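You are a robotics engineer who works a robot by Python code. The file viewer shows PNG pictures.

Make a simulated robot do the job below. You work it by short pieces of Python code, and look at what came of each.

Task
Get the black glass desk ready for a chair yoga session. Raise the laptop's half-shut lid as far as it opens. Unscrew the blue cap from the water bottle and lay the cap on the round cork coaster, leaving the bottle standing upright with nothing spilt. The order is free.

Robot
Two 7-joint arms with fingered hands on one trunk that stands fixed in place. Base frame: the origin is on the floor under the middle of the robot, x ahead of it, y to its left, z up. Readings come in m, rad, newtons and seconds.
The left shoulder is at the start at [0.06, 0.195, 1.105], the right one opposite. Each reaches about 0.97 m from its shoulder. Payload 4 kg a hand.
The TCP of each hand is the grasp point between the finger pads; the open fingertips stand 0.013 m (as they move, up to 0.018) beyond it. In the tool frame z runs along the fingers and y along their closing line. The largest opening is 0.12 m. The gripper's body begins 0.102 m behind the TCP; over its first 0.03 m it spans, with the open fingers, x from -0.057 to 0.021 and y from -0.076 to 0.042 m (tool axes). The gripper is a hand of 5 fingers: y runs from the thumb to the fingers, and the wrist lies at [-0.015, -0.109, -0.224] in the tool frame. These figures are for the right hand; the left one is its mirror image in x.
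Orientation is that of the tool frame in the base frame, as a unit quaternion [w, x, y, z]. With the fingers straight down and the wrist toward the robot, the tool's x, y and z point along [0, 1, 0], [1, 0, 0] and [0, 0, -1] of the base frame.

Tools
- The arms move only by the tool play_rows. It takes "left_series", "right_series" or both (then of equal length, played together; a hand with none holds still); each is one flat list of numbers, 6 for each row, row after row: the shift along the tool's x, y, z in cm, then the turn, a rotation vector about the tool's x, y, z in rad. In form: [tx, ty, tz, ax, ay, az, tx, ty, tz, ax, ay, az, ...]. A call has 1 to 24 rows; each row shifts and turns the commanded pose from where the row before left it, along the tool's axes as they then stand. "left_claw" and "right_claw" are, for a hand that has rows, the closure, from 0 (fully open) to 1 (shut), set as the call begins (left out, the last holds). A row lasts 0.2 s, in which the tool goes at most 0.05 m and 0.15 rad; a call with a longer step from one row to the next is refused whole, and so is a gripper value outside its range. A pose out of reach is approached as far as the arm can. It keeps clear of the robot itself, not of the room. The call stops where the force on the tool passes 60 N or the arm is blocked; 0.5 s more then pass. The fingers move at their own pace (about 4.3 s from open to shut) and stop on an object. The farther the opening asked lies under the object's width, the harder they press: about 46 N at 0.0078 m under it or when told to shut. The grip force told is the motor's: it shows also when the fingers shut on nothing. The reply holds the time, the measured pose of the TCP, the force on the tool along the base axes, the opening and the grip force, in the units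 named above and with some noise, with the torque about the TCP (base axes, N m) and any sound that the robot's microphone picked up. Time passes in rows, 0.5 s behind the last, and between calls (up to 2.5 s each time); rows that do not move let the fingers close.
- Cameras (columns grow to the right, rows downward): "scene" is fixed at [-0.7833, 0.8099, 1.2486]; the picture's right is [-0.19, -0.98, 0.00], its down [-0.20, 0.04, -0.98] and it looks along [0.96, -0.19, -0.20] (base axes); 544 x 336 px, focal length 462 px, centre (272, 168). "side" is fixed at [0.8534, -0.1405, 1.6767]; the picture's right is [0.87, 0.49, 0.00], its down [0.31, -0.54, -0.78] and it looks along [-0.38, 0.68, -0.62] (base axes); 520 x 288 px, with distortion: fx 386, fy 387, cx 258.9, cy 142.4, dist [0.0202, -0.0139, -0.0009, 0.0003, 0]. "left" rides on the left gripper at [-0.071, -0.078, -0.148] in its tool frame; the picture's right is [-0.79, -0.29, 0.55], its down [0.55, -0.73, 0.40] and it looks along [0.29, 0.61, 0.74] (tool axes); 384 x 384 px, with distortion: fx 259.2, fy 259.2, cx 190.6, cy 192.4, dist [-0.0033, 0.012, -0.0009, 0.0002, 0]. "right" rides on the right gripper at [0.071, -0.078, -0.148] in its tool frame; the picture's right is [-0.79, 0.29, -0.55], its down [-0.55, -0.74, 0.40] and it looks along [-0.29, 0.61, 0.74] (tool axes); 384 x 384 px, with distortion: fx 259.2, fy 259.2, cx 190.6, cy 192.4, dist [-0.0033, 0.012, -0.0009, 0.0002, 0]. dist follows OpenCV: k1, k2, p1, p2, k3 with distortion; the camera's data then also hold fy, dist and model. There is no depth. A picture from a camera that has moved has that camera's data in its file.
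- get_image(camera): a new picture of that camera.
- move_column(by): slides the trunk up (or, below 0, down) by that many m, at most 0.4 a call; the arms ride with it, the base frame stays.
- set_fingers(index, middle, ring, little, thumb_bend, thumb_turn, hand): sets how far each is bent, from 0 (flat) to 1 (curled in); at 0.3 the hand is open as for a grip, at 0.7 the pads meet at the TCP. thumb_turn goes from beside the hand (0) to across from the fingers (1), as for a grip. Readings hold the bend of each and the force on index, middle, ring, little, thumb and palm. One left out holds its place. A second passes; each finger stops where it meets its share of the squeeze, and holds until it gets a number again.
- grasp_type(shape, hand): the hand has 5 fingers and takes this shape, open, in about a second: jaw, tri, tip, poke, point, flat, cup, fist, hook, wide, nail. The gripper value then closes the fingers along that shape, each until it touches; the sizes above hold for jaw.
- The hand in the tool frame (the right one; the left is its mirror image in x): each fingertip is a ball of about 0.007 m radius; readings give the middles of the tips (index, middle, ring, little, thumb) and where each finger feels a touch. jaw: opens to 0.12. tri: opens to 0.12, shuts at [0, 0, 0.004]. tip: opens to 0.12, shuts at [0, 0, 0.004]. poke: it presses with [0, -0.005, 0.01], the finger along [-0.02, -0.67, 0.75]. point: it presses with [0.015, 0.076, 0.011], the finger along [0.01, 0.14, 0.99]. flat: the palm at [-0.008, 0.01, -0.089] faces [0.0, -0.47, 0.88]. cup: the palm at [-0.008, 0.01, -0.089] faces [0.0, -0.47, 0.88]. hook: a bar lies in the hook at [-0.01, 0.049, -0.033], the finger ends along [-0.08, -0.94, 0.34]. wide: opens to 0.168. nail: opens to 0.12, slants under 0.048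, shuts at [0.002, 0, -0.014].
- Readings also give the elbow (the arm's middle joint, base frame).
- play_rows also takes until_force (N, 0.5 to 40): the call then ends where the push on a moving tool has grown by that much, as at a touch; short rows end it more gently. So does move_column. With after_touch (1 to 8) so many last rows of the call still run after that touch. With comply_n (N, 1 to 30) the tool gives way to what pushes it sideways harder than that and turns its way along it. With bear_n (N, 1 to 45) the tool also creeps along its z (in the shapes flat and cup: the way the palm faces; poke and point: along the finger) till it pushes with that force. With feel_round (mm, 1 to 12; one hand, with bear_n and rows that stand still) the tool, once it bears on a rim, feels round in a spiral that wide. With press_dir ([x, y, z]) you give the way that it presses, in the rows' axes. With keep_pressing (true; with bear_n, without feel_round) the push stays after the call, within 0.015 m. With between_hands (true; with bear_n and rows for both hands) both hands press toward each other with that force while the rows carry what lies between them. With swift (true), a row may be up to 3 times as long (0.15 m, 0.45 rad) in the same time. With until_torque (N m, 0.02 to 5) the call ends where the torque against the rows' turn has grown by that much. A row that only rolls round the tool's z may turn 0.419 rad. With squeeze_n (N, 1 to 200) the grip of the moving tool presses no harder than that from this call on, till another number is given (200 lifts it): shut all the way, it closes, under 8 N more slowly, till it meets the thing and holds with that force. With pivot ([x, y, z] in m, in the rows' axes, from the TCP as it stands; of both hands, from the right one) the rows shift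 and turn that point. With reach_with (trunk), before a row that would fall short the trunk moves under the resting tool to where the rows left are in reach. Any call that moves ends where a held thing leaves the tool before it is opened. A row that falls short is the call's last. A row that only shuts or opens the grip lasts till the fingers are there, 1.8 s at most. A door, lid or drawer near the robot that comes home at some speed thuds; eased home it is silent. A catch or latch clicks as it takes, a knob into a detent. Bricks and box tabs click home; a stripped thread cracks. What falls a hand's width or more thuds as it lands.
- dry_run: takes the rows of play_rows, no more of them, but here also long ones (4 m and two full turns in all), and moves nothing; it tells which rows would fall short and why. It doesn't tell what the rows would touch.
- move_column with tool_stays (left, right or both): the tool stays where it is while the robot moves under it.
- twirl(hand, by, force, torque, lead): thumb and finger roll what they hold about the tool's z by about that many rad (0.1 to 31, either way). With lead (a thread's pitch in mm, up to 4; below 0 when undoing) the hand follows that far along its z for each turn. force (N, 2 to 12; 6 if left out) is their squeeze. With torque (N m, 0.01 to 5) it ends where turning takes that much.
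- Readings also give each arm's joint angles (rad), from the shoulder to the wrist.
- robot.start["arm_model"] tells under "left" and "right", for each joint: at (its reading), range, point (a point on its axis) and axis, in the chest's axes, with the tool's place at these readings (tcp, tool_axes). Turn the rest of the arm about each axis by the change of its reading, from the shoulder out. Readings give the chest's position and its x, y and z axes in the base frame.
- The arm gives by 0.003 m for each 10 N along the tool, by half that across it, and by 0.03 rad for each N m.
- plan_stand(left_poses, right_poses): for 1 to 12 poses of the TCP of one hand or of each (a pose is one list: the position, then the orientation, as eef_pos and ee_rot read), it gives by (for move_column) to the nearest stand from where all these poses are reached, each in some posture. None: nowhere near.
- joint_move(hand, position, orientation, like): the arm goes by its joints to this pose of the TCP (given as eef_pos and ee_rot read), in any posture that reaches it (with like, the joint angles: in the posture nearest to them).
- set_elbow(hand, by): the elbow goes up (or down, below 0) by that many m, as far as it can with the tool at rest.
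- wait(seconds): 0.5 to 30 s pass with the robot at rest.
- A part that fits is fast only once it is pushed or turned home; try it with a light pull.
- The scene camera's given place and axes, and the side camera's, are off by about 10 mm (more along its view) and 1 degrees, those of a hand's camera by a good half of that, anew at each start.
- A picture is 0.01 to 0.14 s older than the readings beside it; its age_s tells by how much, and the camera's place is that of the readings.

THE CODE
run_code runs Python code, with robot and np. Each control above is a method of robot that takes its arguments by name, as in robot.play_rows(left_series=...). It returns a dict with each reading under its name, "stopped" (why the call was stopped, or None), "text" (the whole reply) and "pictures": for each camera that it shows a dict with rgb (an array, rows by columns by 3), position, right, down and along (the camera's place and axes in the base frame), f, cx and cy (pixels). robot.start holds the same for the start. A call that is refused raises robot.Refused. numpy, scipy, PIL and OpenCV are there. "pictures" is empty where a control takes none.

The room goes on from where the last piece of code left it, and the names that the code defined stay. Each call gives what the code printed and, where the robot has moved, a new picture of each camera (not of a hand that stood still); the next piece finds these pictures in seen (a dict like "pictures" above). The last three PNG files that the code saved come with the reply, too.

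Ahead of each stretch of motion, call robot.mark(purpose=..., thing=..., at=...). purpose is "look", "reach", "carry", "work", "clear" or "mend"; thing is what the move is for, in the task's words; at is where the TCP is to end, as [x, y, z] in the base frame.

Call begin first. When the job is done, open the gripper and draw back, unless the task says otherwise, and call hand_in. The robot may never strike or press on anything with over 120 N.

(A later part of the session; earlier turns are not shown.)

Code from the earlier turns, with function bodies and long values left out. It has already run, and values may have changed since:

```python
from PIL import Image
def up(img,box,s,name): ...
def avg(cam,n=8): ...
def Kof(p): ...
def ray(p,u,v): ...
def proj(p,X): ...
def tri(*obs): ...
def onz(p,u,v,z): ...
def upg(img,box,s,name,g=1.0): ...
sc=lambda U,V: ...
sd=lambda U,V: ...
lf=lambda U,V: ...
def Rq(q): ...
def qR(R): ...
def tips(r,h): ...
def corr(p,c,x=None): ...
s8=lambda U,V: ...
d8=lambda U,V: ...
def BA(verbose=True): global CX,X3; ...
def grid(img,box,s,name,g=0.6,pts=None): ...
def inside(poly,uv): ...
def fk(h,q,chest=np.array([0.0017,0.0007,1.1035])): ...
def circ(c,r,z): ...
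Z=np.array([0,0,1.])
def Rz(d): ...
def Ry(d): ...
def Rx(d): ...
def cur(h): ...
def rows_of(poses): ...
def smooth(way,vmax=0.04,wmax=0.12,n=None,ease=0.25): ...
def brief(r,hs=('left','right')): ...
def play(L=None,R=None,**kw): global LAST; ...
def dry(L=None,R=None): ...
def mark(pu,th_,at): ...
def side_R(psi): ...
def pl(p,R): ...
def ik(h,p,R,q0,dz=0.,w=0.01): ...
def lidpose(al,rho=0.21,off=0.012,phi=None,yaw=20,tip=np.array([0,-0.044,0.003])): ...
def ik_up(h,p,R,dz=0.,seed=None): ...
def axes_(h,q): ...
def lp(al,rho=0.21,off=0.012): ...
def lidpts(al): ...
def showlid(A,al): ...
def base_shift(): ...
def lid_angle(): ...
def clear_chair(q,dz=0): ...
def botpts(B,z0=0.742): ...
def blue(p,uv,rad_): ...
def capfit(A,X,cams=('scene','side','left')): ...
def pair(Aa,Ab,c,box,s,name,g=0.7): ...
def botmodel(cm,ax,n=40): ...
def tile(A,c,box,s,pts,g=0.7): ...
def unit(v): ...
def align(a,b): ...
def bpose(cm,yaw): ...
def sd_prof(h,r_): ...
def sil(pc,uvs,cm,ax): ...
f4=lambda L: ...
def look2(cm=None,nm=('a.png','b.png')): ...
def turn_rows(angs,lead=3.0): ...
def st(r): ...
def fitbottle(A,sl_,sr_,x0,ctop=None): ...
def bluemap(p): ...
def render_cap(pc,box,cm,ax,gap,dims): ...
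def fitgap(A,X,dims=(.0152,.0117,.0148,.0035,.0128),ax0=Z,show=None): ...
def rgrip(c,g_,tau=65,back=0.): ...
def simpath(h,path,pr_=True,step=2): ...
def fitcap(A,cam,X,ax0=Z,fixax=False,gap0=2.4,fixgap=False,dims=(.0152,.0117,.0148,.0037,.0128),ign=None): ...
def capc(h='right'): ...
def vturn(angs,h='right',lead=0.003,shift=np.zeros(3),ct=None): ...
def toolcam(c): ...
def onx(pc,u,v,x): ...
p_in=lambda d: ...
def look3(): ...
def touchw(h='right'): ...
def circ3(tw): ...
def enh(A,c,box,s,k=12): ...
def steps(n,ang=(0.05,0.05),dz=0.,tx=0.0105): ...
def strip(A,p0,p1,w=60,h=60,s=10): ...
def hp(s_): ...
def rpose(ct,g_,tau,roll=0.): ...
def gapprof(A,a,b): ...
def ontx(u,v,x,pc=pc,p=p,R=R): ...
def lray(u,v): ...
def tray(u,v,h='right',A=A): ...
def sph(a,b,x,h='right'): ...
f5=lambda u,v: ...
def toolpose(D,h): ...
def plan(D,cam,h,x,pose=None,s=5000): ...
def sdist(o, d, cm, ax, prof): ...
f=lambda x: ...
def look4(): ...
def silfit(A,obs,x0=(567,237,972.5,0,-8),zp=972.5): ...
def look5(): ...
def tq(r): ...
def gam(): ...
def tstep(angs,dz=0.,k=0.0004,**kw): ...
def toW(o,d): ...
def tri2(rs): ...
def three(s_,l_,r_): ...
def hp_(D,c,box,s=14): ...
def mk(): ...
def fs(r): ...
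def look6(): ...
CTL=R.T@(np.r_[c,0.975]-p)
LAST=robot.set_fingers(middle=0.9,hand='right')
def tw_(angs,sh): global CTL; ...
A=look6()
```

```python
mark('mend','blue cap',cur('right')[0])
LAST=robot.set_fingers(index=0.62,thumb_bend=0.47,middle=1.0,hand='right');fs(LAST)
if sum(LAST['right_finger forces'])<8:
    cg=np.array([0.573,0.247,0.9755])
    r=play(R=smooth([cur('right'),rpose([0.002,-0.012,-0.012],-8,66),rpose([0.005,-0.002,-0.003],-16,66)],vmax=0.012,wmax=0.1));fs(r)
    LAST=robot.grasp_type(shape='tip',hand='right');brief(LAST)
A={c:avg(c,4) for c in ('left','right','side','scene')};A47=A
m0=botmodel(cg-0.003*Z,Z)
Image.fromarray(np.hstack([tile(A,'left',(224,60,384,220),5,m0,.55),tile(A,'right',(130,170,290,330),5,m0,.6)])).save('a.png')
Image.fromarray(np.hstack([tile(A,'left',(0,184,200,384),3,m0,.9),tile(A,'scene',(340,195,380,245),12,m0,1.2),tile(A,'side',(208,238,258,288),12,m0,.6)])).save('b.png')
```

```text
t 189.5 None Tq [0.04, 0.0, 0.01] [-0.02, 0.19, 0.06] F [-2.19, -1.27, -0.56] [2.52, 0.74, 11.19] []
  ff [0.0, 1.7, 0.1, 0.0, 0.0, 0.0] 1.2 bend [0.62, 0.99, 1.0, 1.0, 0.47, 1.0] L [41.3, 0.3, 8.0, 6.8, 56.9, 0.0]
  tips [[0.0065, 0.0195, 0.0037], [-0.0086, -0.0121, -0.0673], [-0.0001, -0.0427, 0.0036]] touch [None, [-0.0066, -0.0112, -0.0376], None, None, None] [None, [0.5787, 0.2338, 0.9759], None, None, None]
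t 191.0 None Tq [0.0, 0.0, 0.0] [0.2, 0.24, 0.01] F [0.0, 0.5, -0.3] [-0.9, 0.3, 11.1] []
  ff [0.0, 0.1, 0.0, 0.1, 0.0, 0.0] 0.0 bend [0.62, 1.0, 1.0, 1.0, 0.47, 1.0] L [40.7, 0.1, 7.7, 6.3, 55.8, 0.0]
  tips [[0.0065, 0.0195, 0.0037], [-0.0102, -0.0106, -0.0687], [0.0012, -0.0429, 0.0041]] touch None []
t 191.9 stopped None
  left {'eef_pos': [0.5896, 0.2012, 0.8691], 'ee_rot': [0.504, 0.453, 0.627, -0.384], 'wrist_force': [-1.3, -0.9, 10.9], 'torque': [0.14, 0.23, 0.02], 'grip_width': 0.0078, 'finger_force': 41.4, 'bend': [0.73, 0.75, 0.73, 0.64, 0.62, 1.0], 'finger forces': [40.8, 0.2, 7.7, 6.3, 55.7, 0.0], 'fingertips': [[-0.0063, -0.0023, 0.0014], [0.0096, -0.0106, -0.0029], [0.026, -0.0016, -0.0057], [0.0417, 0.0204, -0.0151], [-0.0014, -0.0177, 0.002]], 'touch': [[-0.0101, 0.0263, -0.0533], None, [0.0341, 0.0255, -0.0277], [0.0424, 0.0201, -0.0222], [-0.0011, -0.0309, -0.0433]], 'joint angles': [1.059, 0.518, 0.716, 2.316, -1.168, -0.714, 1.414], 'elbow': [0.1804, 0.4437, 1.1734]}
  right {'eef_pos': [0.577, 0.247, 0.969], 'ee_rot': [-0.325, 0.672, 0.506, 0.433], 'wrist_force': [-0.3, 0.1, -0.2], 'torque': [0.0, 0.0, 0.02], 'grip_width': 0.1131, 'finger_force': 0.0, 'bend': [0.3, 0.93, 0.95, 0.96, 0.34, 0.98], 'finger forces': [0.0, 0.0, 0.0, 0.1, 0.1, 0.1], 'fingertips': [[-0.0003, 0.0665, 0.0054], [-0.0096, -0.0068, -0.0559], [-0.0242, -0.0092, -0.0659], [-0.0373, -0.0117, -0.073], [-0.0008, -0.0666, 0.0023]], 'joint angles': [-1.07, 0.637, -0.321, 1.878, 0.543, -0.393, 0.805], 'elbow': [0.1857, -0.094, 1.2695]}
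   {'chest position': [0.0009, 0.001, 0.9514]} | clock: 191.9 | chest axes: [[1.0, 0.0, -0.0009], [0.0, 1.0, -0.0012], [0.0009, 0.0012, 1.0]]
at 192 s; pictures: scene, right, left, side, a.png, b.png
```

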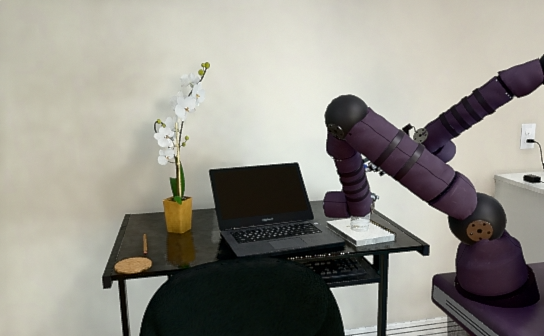

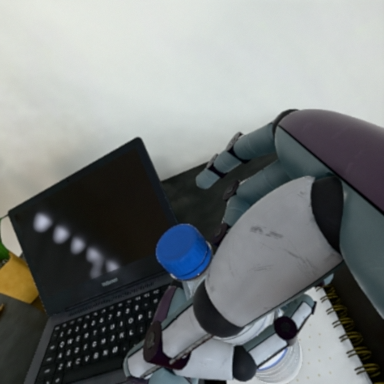

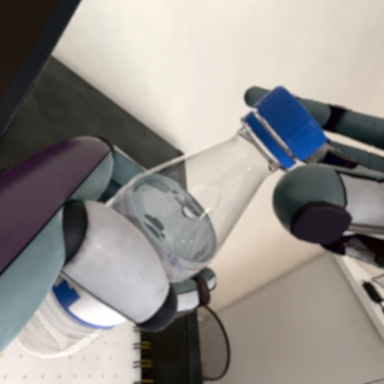

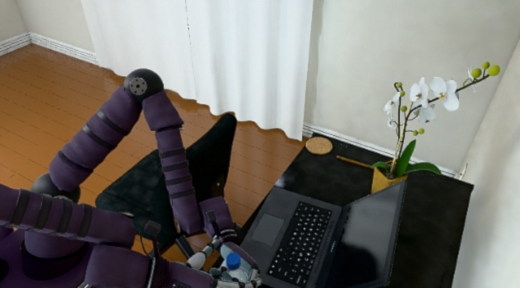

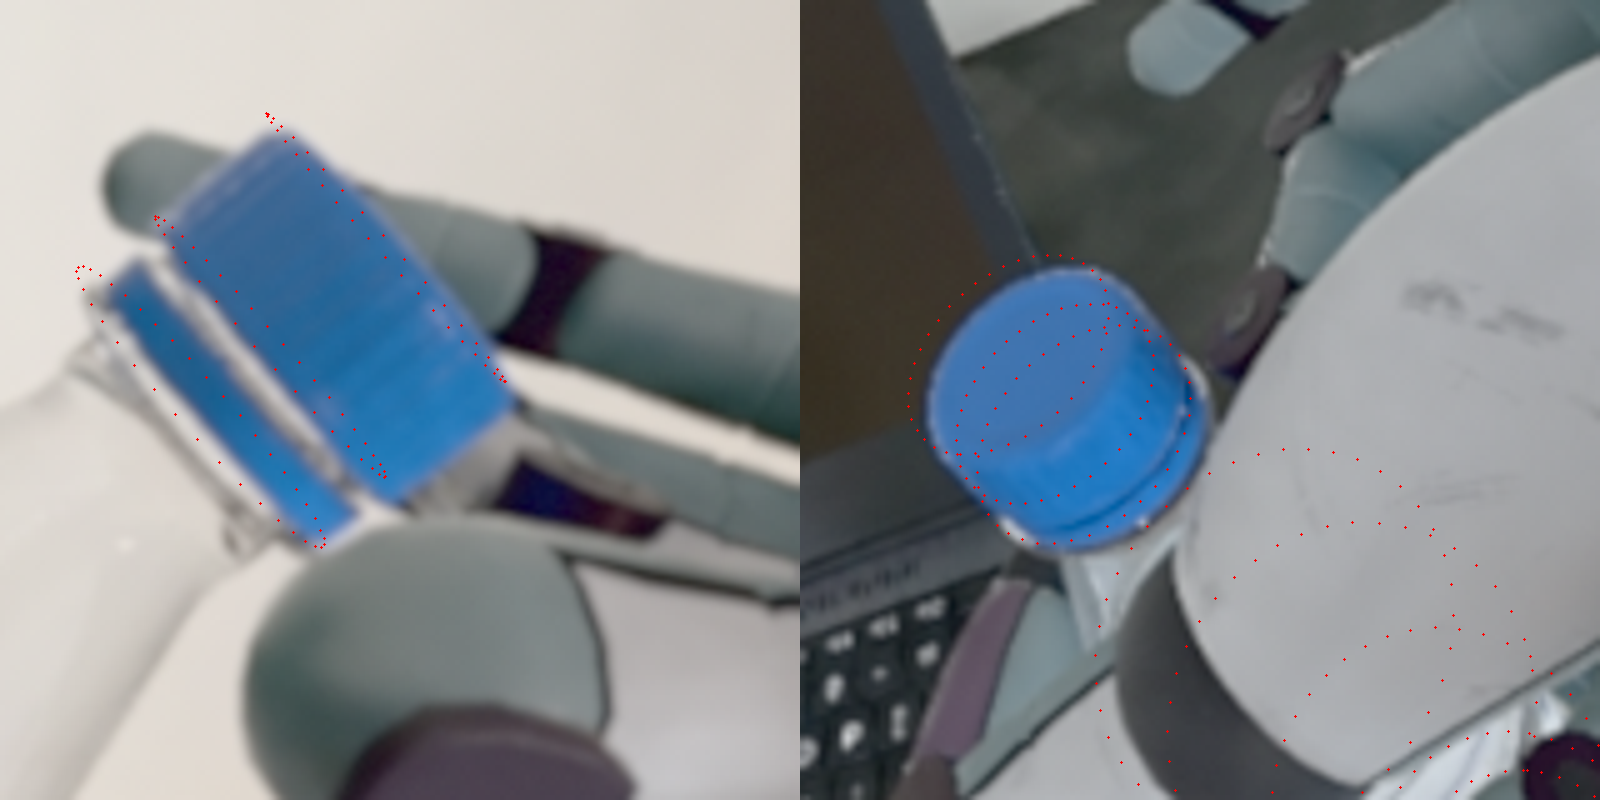

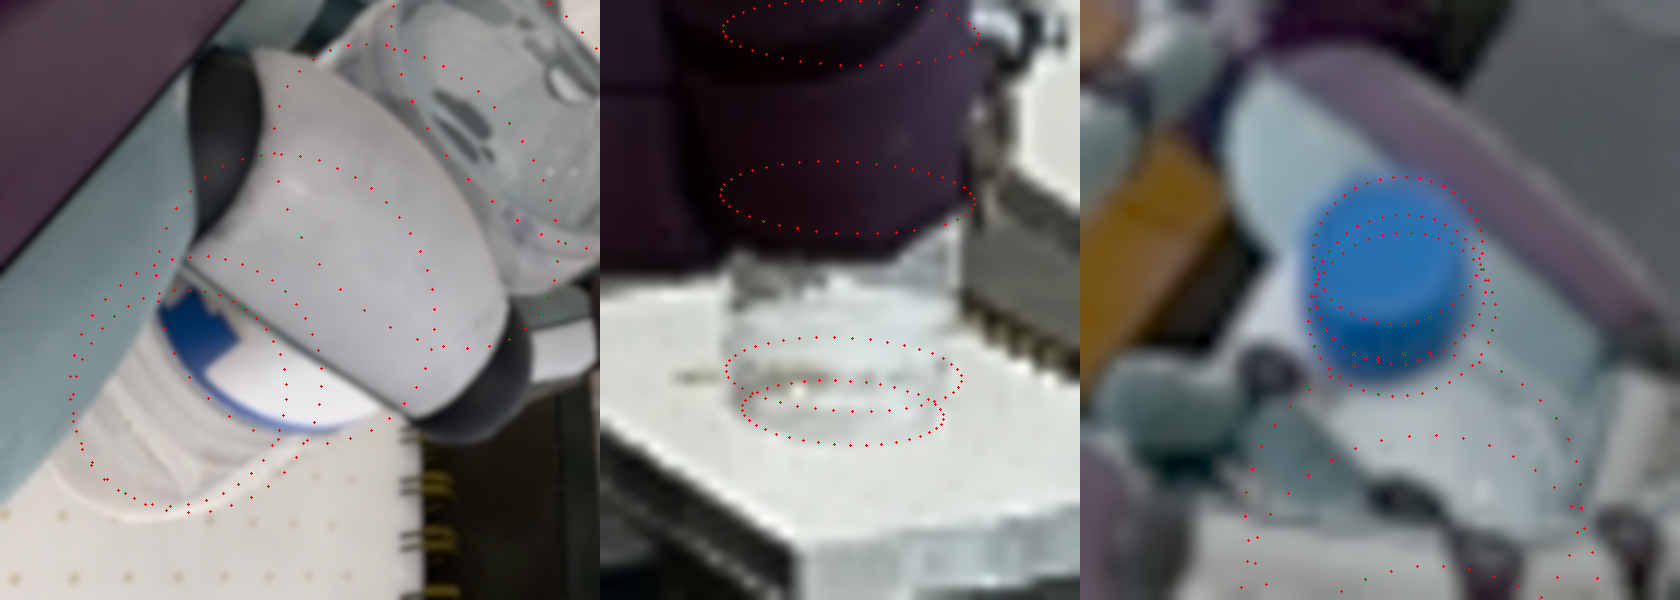

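```python
obs=[('left',224+u/5,60+v/5) for u,v in [(215,172),(455,458)]]+[('right',130+(u-800)/5,170+v/5) for u,v in [(927,410),(975,312),(1075,265),(1160,312),(975,495)]]+[('left',u/3,184+v/3) for u,v in [(48,462),(95,510),(160,523),(235,497)]]+[('scene',340+(u-600)/12,195+v/12) for u,v in [(728,270),(724,370),(962,260),(952,350)]]+[('side',208+(u-1080)/12,238+v/12) for u,v in [(1303,255),(1385,168),(1468,255)]]
cm47,ax47=silfit(A,obs,(570,246,972.5,0,0));p,R=cur('right');print(cm47,ax47,R.T@(cm47+0.003*ax47-p))
for uv in [(231,190.4),(220.4,233)]:
    o,d=tray(*uv,'right',A);print((o+d*(-0.0015-o[0])/d[0]).round(4))
gapprof(A,(224+85/5,60+288/5),(224+318/5,60+560/5))
cg=cm47+0.0027*ax47;TAU=71;G1=-16
if np.linalg.norm(cg-[0.571,0.2455,0.975])<0.004:
    tg=rpose([-0.0025,0.002,-0.012],G1,TAU);mark('reach','blue cap',tg[0])
    pa=smooth([cur('right'),tg],n=6);r=play(R=pa+[tg]*11,right_claw=1.0,squeeze_n=28);fs(r)
A=look6()
```

```text
[ 1.5  0.4 -0.3 -0.8 -0.3  2.   1.1  0.2  0.4 -0.2 -1.  -1.5 -1.1 -0.2 -0.2  0.4  1.5 -0.7 -0.3]
[0.5723 0.2453 0.9719] [ 0.0123 -0.0396  0.9991] [ 0.0041 -0.004  -0.0052]
[-0.0015  0.0299 -0.0393]
[-0.0015 -0.0026 -0.0405]
170 [209 245 308] | 210 [210 244 307] | 250 [211 247 307] | 
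t 196.2 None Tq [0.09, -0.02, 0.05] [0.4, -0.23, 0.56] F [1.07, 0.14, -0.07] [-2.45, -0.83, 11.51] []
  ff [15.0, 6.2, 0.0, 0.1, 10.4, 0.0] 27.7 bend [0.72, 0.96, 0.98, 0.98, 0.61, 1.0] L [37.7, 0.0, 5.6, 6.8, 62.6, 0.1]
  tips [[0.002, 0.0041, 0.0001], [-0.0091, -0.0061, -0.0623], [0.002, -0.0151, 0.0009]] touch [[-0.0001, 0.0045, -0.0037], [-0.0056, -0.0003, -0.0329], None, None, [0.0002, -0.0163, -0.0085]] [[0.5785, 0.2541, 0.9728], [0.5658, 0.2271, 0.977], None, None, [0.5572, 0.2555, 0.9747]]
at 196 s; pictures: scene, right, side, a.png
```

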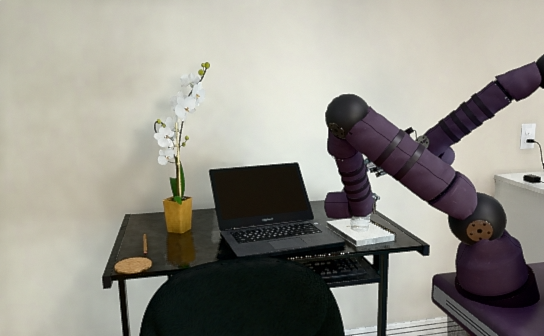

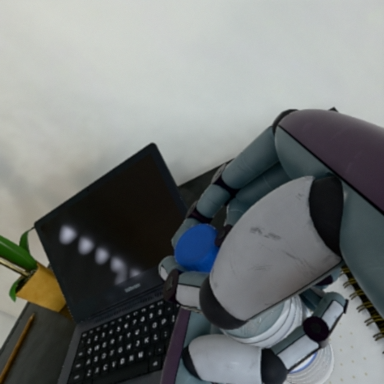

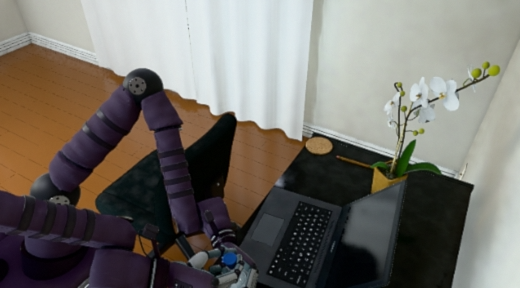

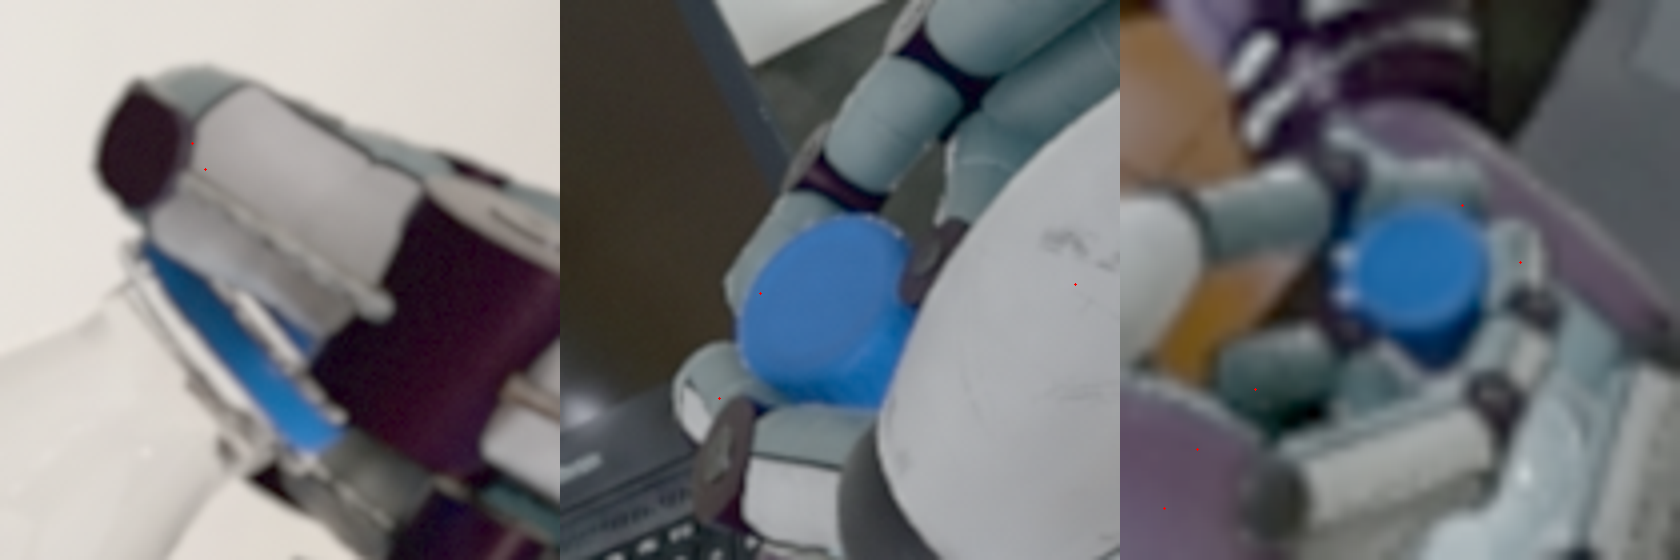

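```python
p,R=cur('right');tg=(p+np.array([0.004,0.001,0.0005]),R)
r=play(R=smooth([(p,R),tg],n=3)+[tg]*3,right_claw=1.0,squeeze_n=200);fs(r)
A=look6()
```

```text
t 197.9 None Tq [0.09, -0.09, 0.11] [0.58, 0.11, 0.13] F [2.18, 4.26, -0.23] [-2.9, -5.2, 11.87] []
  ff [28.6, 13.7, 0.0, 0.0, 35.9, 0.1] 45.5 bend [0.72, 1.0, 1.0, 1.0, 0.64, 1.0] L [46.2, 0.1, 2.4, 2.7, 62.1, 0.0]
  tips [[0.0001, 0.0006, 0.0021], [-0.0083, -0.0018, -0.07], [0.0019, -0.0092, -0.0002]] touch [[0.0002, 0.0069, -0.0063], [-0.0073, 0.0062, -0.0356], None, None, [0.001, -0.0123, -0.013]] [[0.5806, 0.2537, 0.9734], [0.5719, 0.2248, 0.9758], None, None, [0.5605, 0.2529, 0.9763]]
at 198 s; pictures: scene, right, side, a.png
```

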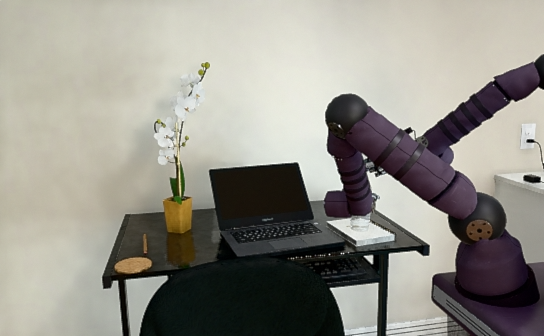

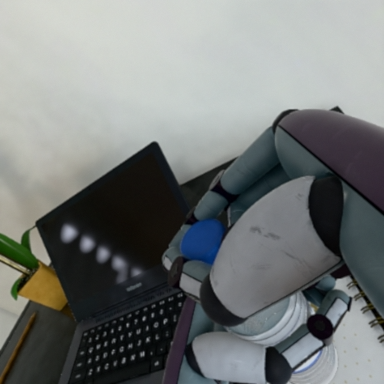

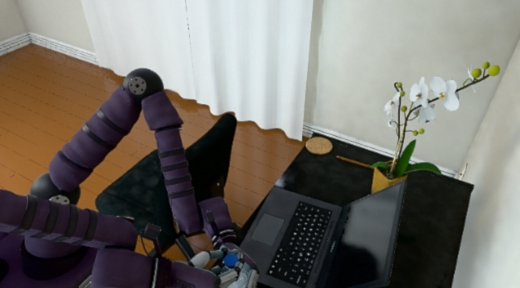

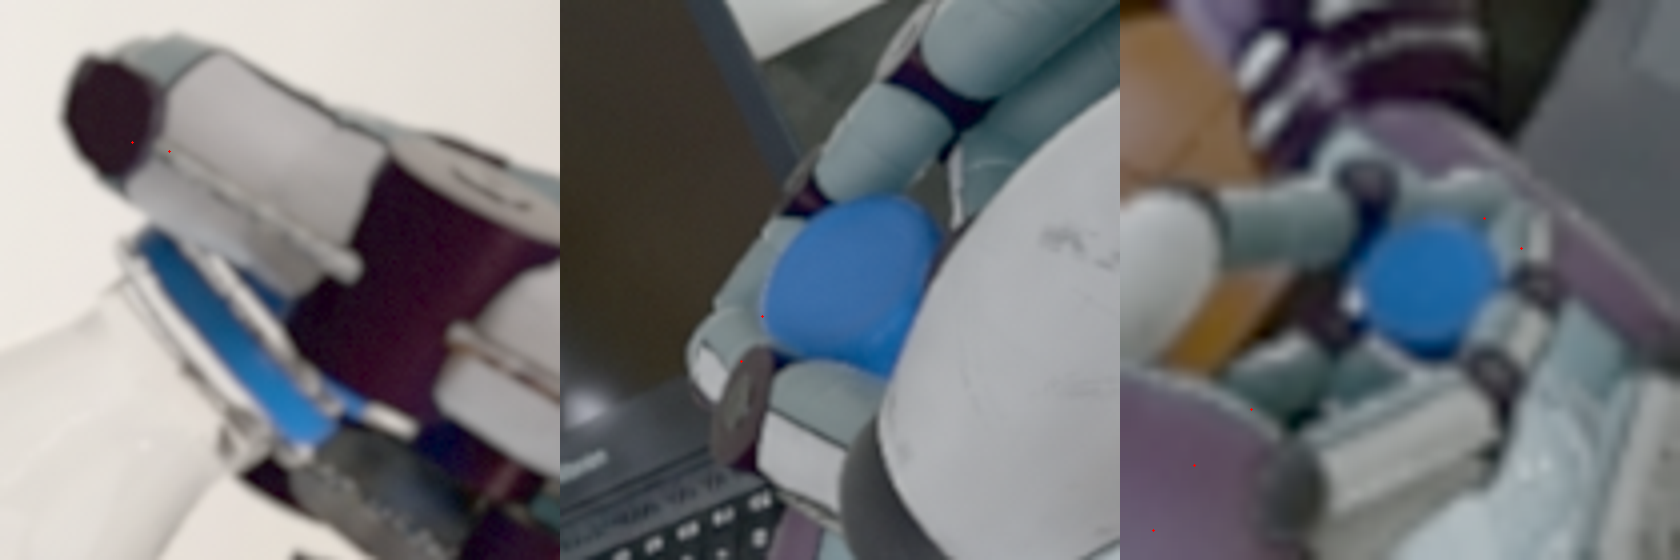

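```python
LAST=robot.set_fingers(middle=0.86,hand='right');fs(LAST)
A=look6()
```

```text
t 198.9 None Tq [-0.03, -0.09, -0.19] [0.5, 0.41, 0.06] F [-0.59, 3.54, 0.29] [0.84, -5.68, 11.48] []
  ff [40.5, 34.8, 0.1, 0.1, 34.8, 0.0] 54.7 bend [0.71, 0.97, 1.0, 1.0, 0.66, 1.0] L [47.3, 0.1, 3.6, 3.3, 56.6, 0.1]
  tips [[0.0008, 0.0048, 0.0047], [-0.008, -0.0032, -0.0659], [0.0021, -0.0059, -0.0003]] touch [[0.0008, 0.0133, -0.0073], [-0.007, 0.0073, -0.0347], None, None, [0.0005, -0.0079, -0.0111]] [[0.5867, 0.2518, 0.9759], [0.5731, 0.2261, 0.9775], None, None, [0.5653, 0.254, 0.9769]]
at 199 s; pictures: scene, right, side, a.png
```

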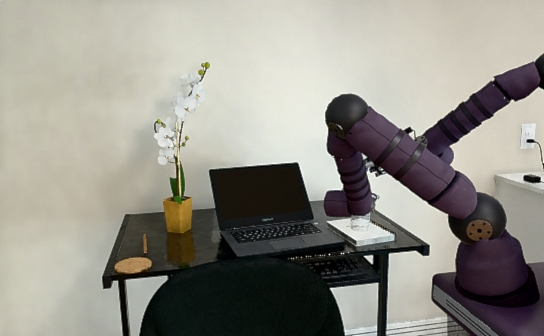

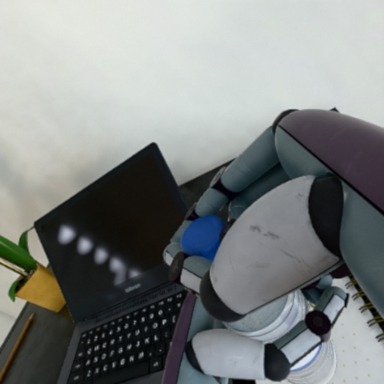

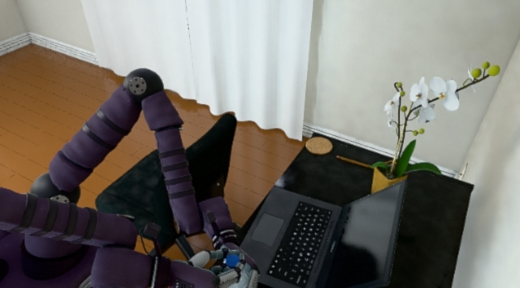

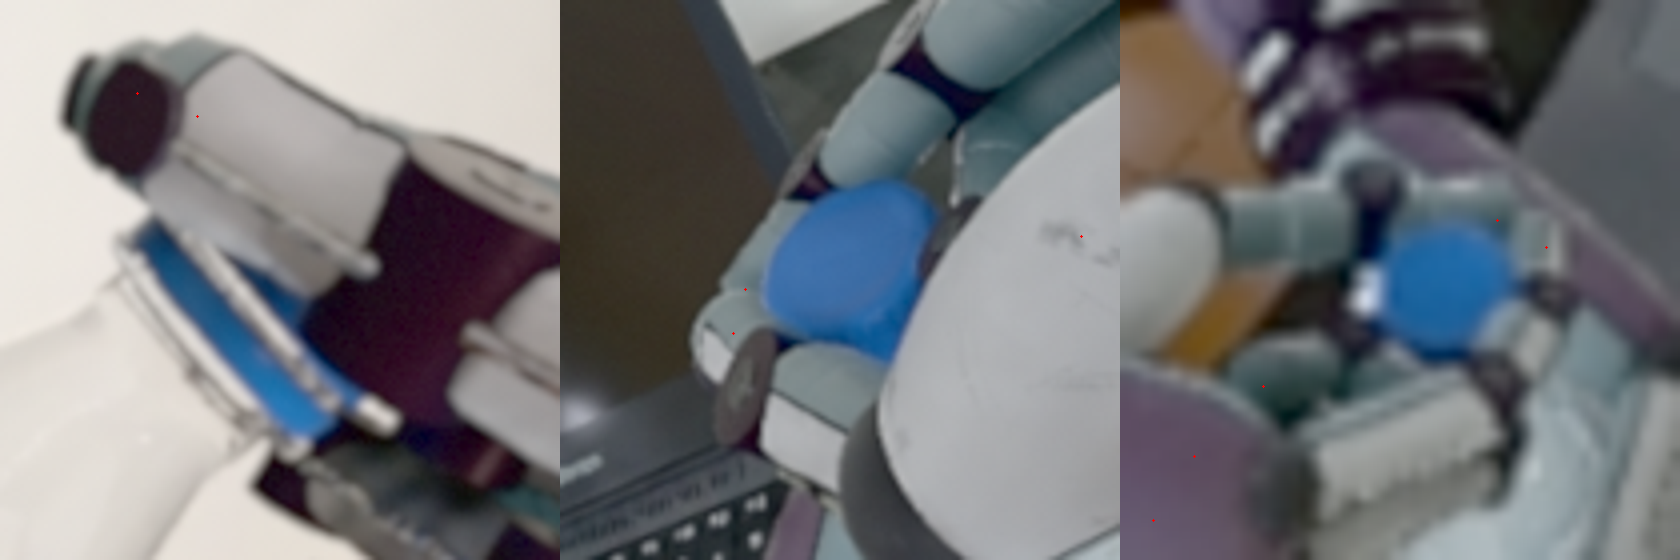

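```python
A48=A
mark('work','blue cap',cur('right')[0])
tw_([0.06,0.09,0.09,0.06],[-0.0005,-0.004,-0.0015])
A=look6();Image.fromarray(tile(A,'left',(0,0,384,384),2,None,.8)).save('b.png')
```

```text
[0.5749 0.2418] [-0.0043  0.0047 -0.0191]
t 200.2 None Tq [0.0, -0.23, -0.78] [0.6, 0.39, 0.76] F [-2.8, 6.8, -0.3] [3.8, -9.0, 11.8] []
  ff [34.7, 36.1, 0.0, 0.0, 40.5, 0.0] 56.0 bend [0.7, 0.97, 1.0, 1.0, 0.66, 1.0] L [46.0, 0.0, 3.7, 2.8, 55.4, 0.1]
  tips [[0.0009, 0.0076, 0.0049], [-0.0085, -0.003, -0.0648], [0.0039, -0.0047, -0.0003]] touch [[-0.0003, 0.0138, -0.0071], [-0.0068, 0.0077, -0.0339], None, None, [0.0035, -0.0078, -0.0123]] [[0.5848, 0.2513, 0.9741], [0.5789, 0.2238, 0.9766], None, None, [0.5632, 0.2475, 0.9792]]
gam 0.4 [ 0.01 -0.23 -0.76]
at 200 s; pictures: scene, right, side, a.png, b.png
```

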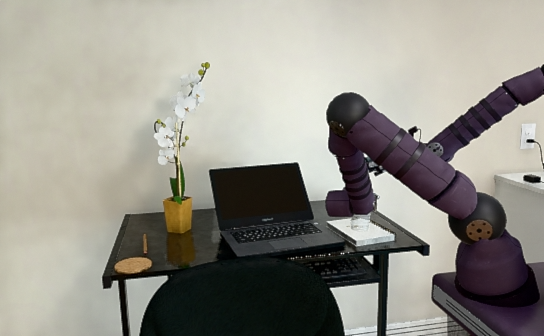

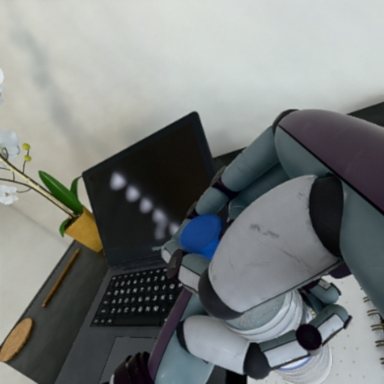

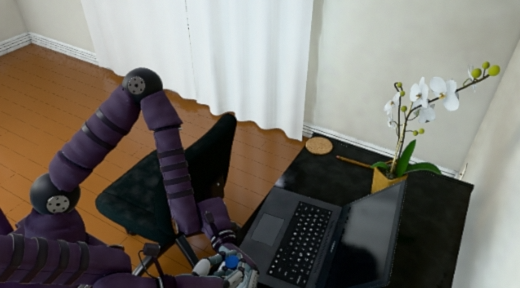

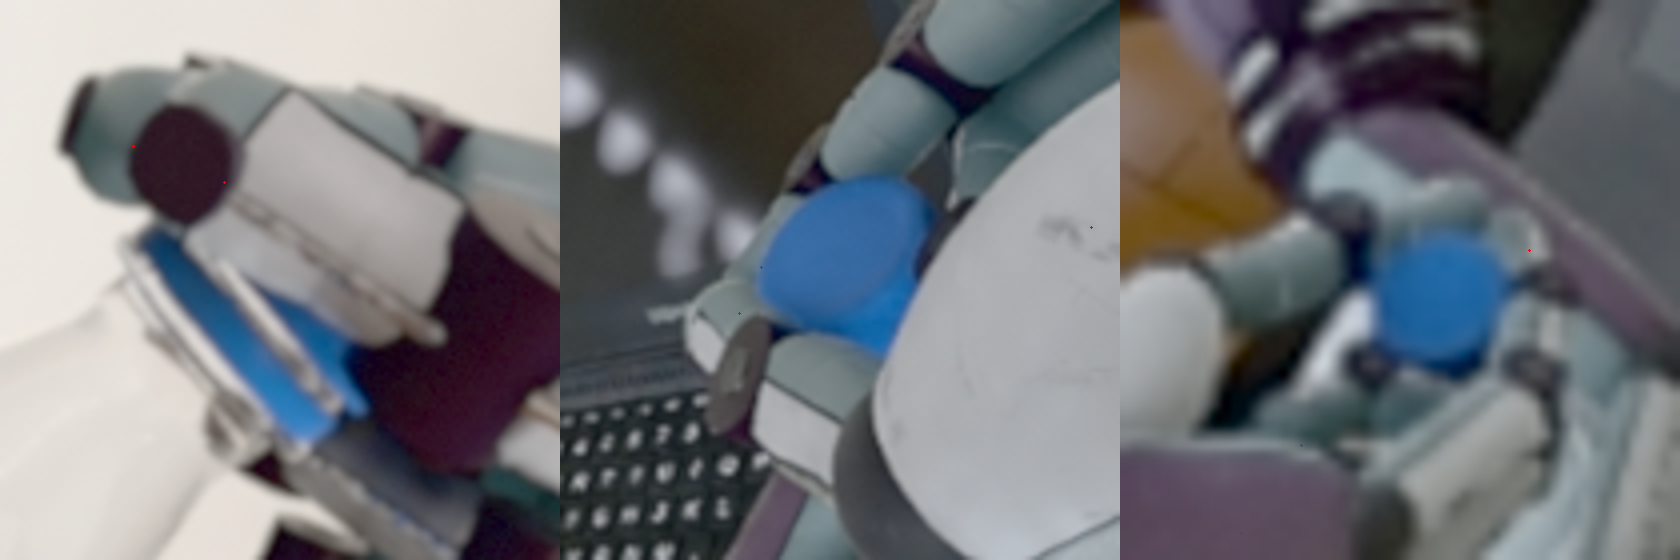

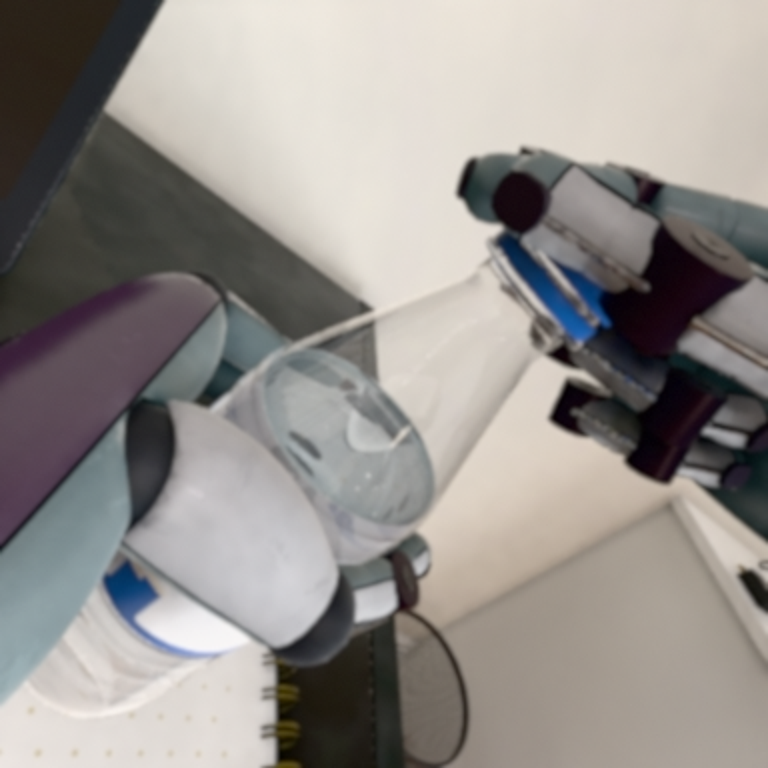

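```python
A49=A
tw_([0.06,0.09,0.06],[0.001,-0.003,-0.0025])
A=look6();Image.fromarray(tile(A,'left',(0,0,384,384),2,None,.8)).save('b.png')
Image.fromarray(np.hstack([enh(D,'right',(170,205,230,265),9) for D in (A48,A49,A)])).save('c.png')
```

```text
[0.5759 0.2389] [-0.0034  0.0047 -0.019 ]
t 201.4 None Tq [-0.04, -0.24, -0.59] [0.57, 0.45, 0.62] F [-2.6, 7.4, 1.3] [4.4, -11.3, 11.7] []
  ff [34.0, 38.6, 0.0, 0.0, 40.9, 0.1] 56.9 bend [0.7, 0.97, 1.0, 1.0, 0.67, 1.0] L [45.9, 0.0, 2.0, 3.0, 55.7, 0.1]
  tips [[0.0013, 0.0056, 0.0041], [-0.0081, -0.0028, -0.0659], [0.0056, -0.0043, 0.0001]] touch [[0.0004, 0.0145, -0.0079], [-0.007, 0.0065, -0.0354], None, None, [0.0032, -0.0087, -0.0139]] [[0.5811, 0.2499, 0.9741], [0.5795, 0.2204, 0.9759], None, None, [0.5595, 0.2402, 0.9784]]
gam 12.6 [ 0.01 -0.22 -0.61]
at 201 s; pictures: scene, right, side, a.png, b.png, c.png
```

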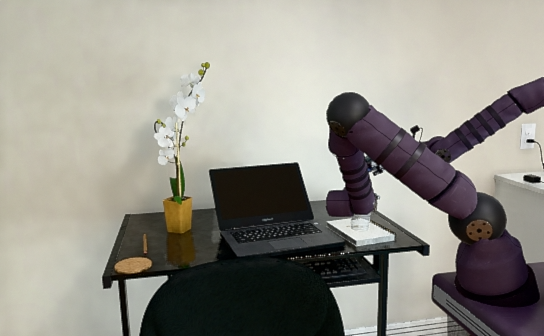

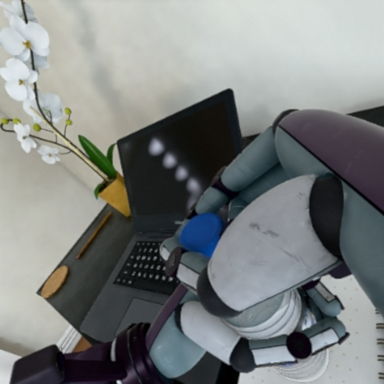

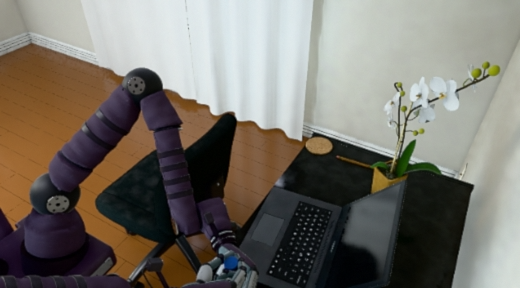

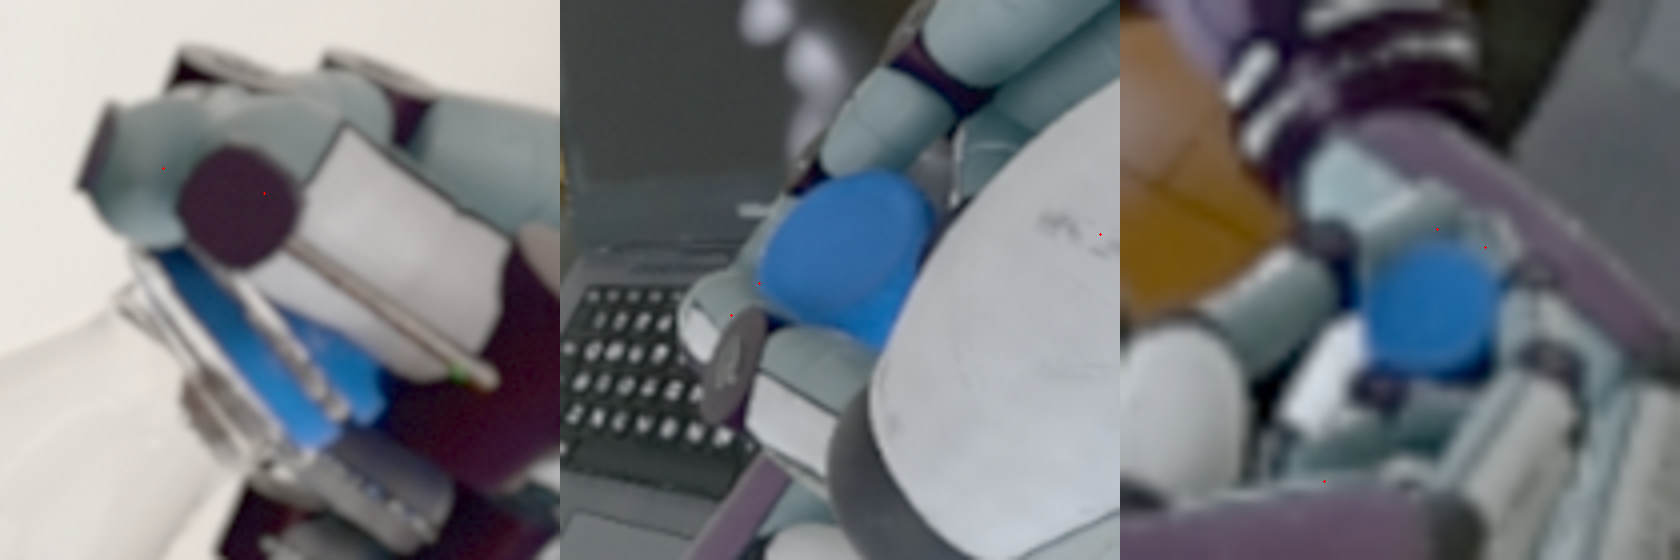

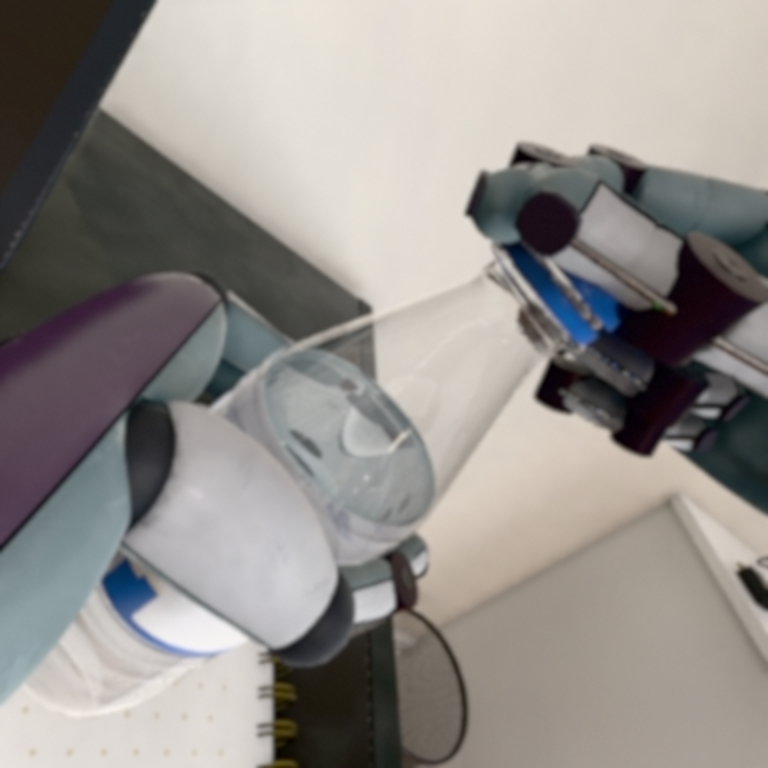

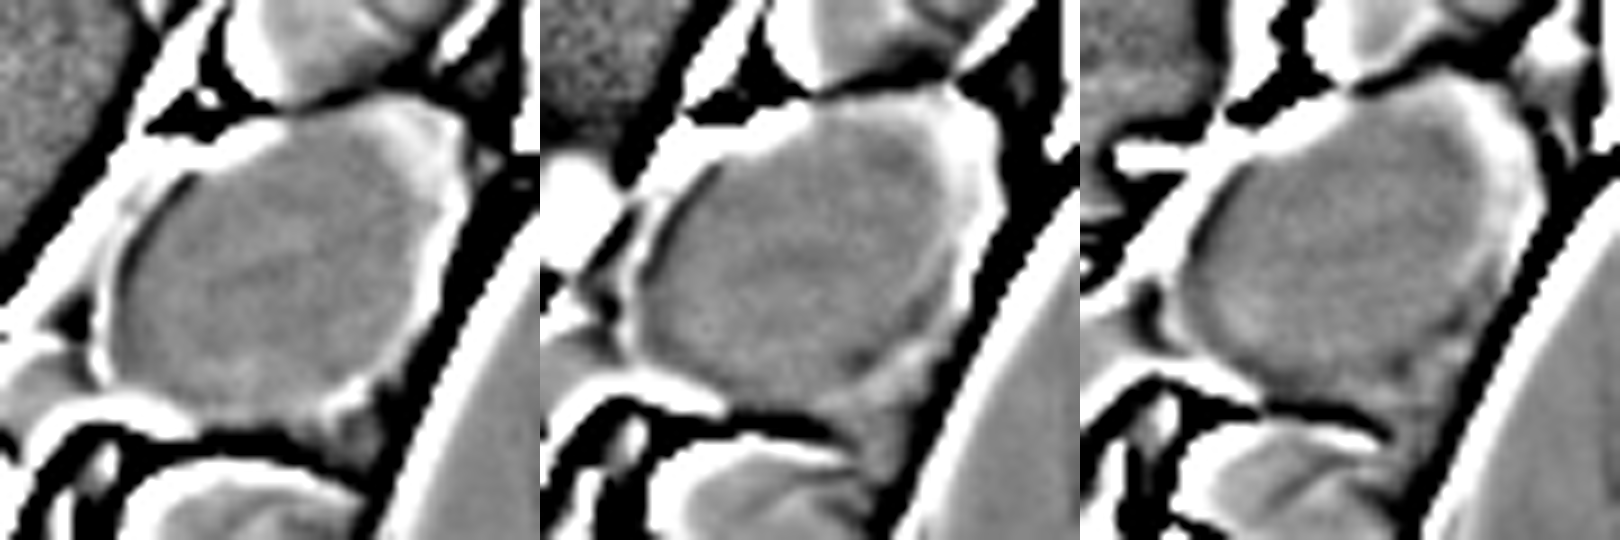

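```python
A50={c:avg(c,25) for c in ('right',)}
tw_([0.07,0.1,0.1,0.07],[0.003,0.001,-0.001])
A=look6();Image.fromarray(tile(A,'left',(0,0,384,384),2,None,.8)).save('b.png')
A51={c:avg(c,25) for c in ('right',)}
Image.fromarray(np.hstack([enh(D,'right',(170,205,230,265),9,30) for D in (A49,A50,A51)])).save('c.png')
```

```text
[0.5744 0.2356] [-0.0027  0.0049 -0.0201]
t 202.9 None Tq [-0.05, -0.3, -0.05] [0.55, 0.48, -0.07] F [-3.8, 6.0, 5.0] [6.4, -9.7, 11.1] []
  ff [39.1, 44.3, 0.0, 0.0, 41.0, 0.0] 61.5 bend [0.71, 0.96, 1.0, 1.0, 0.67, 1.0] L [45.1, 0.1, 1.8, 2.9, 50.0, 0.0]
  tips [[0.0008, 0.0035, 0.0044], [-0.0071, -0.002, -0.0648], [0.0065, -0.0056, 0.0004]] touch [[0.0002, 0.0136, -0.0081], [-0.0074, 0.0064, -0.0351], None, None, [0.0044, -0.0083, -0.0126]] [[0.5777, 0.2516, 0.9732], [0.5869, 0.2241, 0.9745], None, None, [0.5609, 0.2372, 0.9783]]
gam 32.8 [ 0.04 -0.21 -0.09]
at 203 s; pictures: scene, right, side, a.png, b.png, c.png
```

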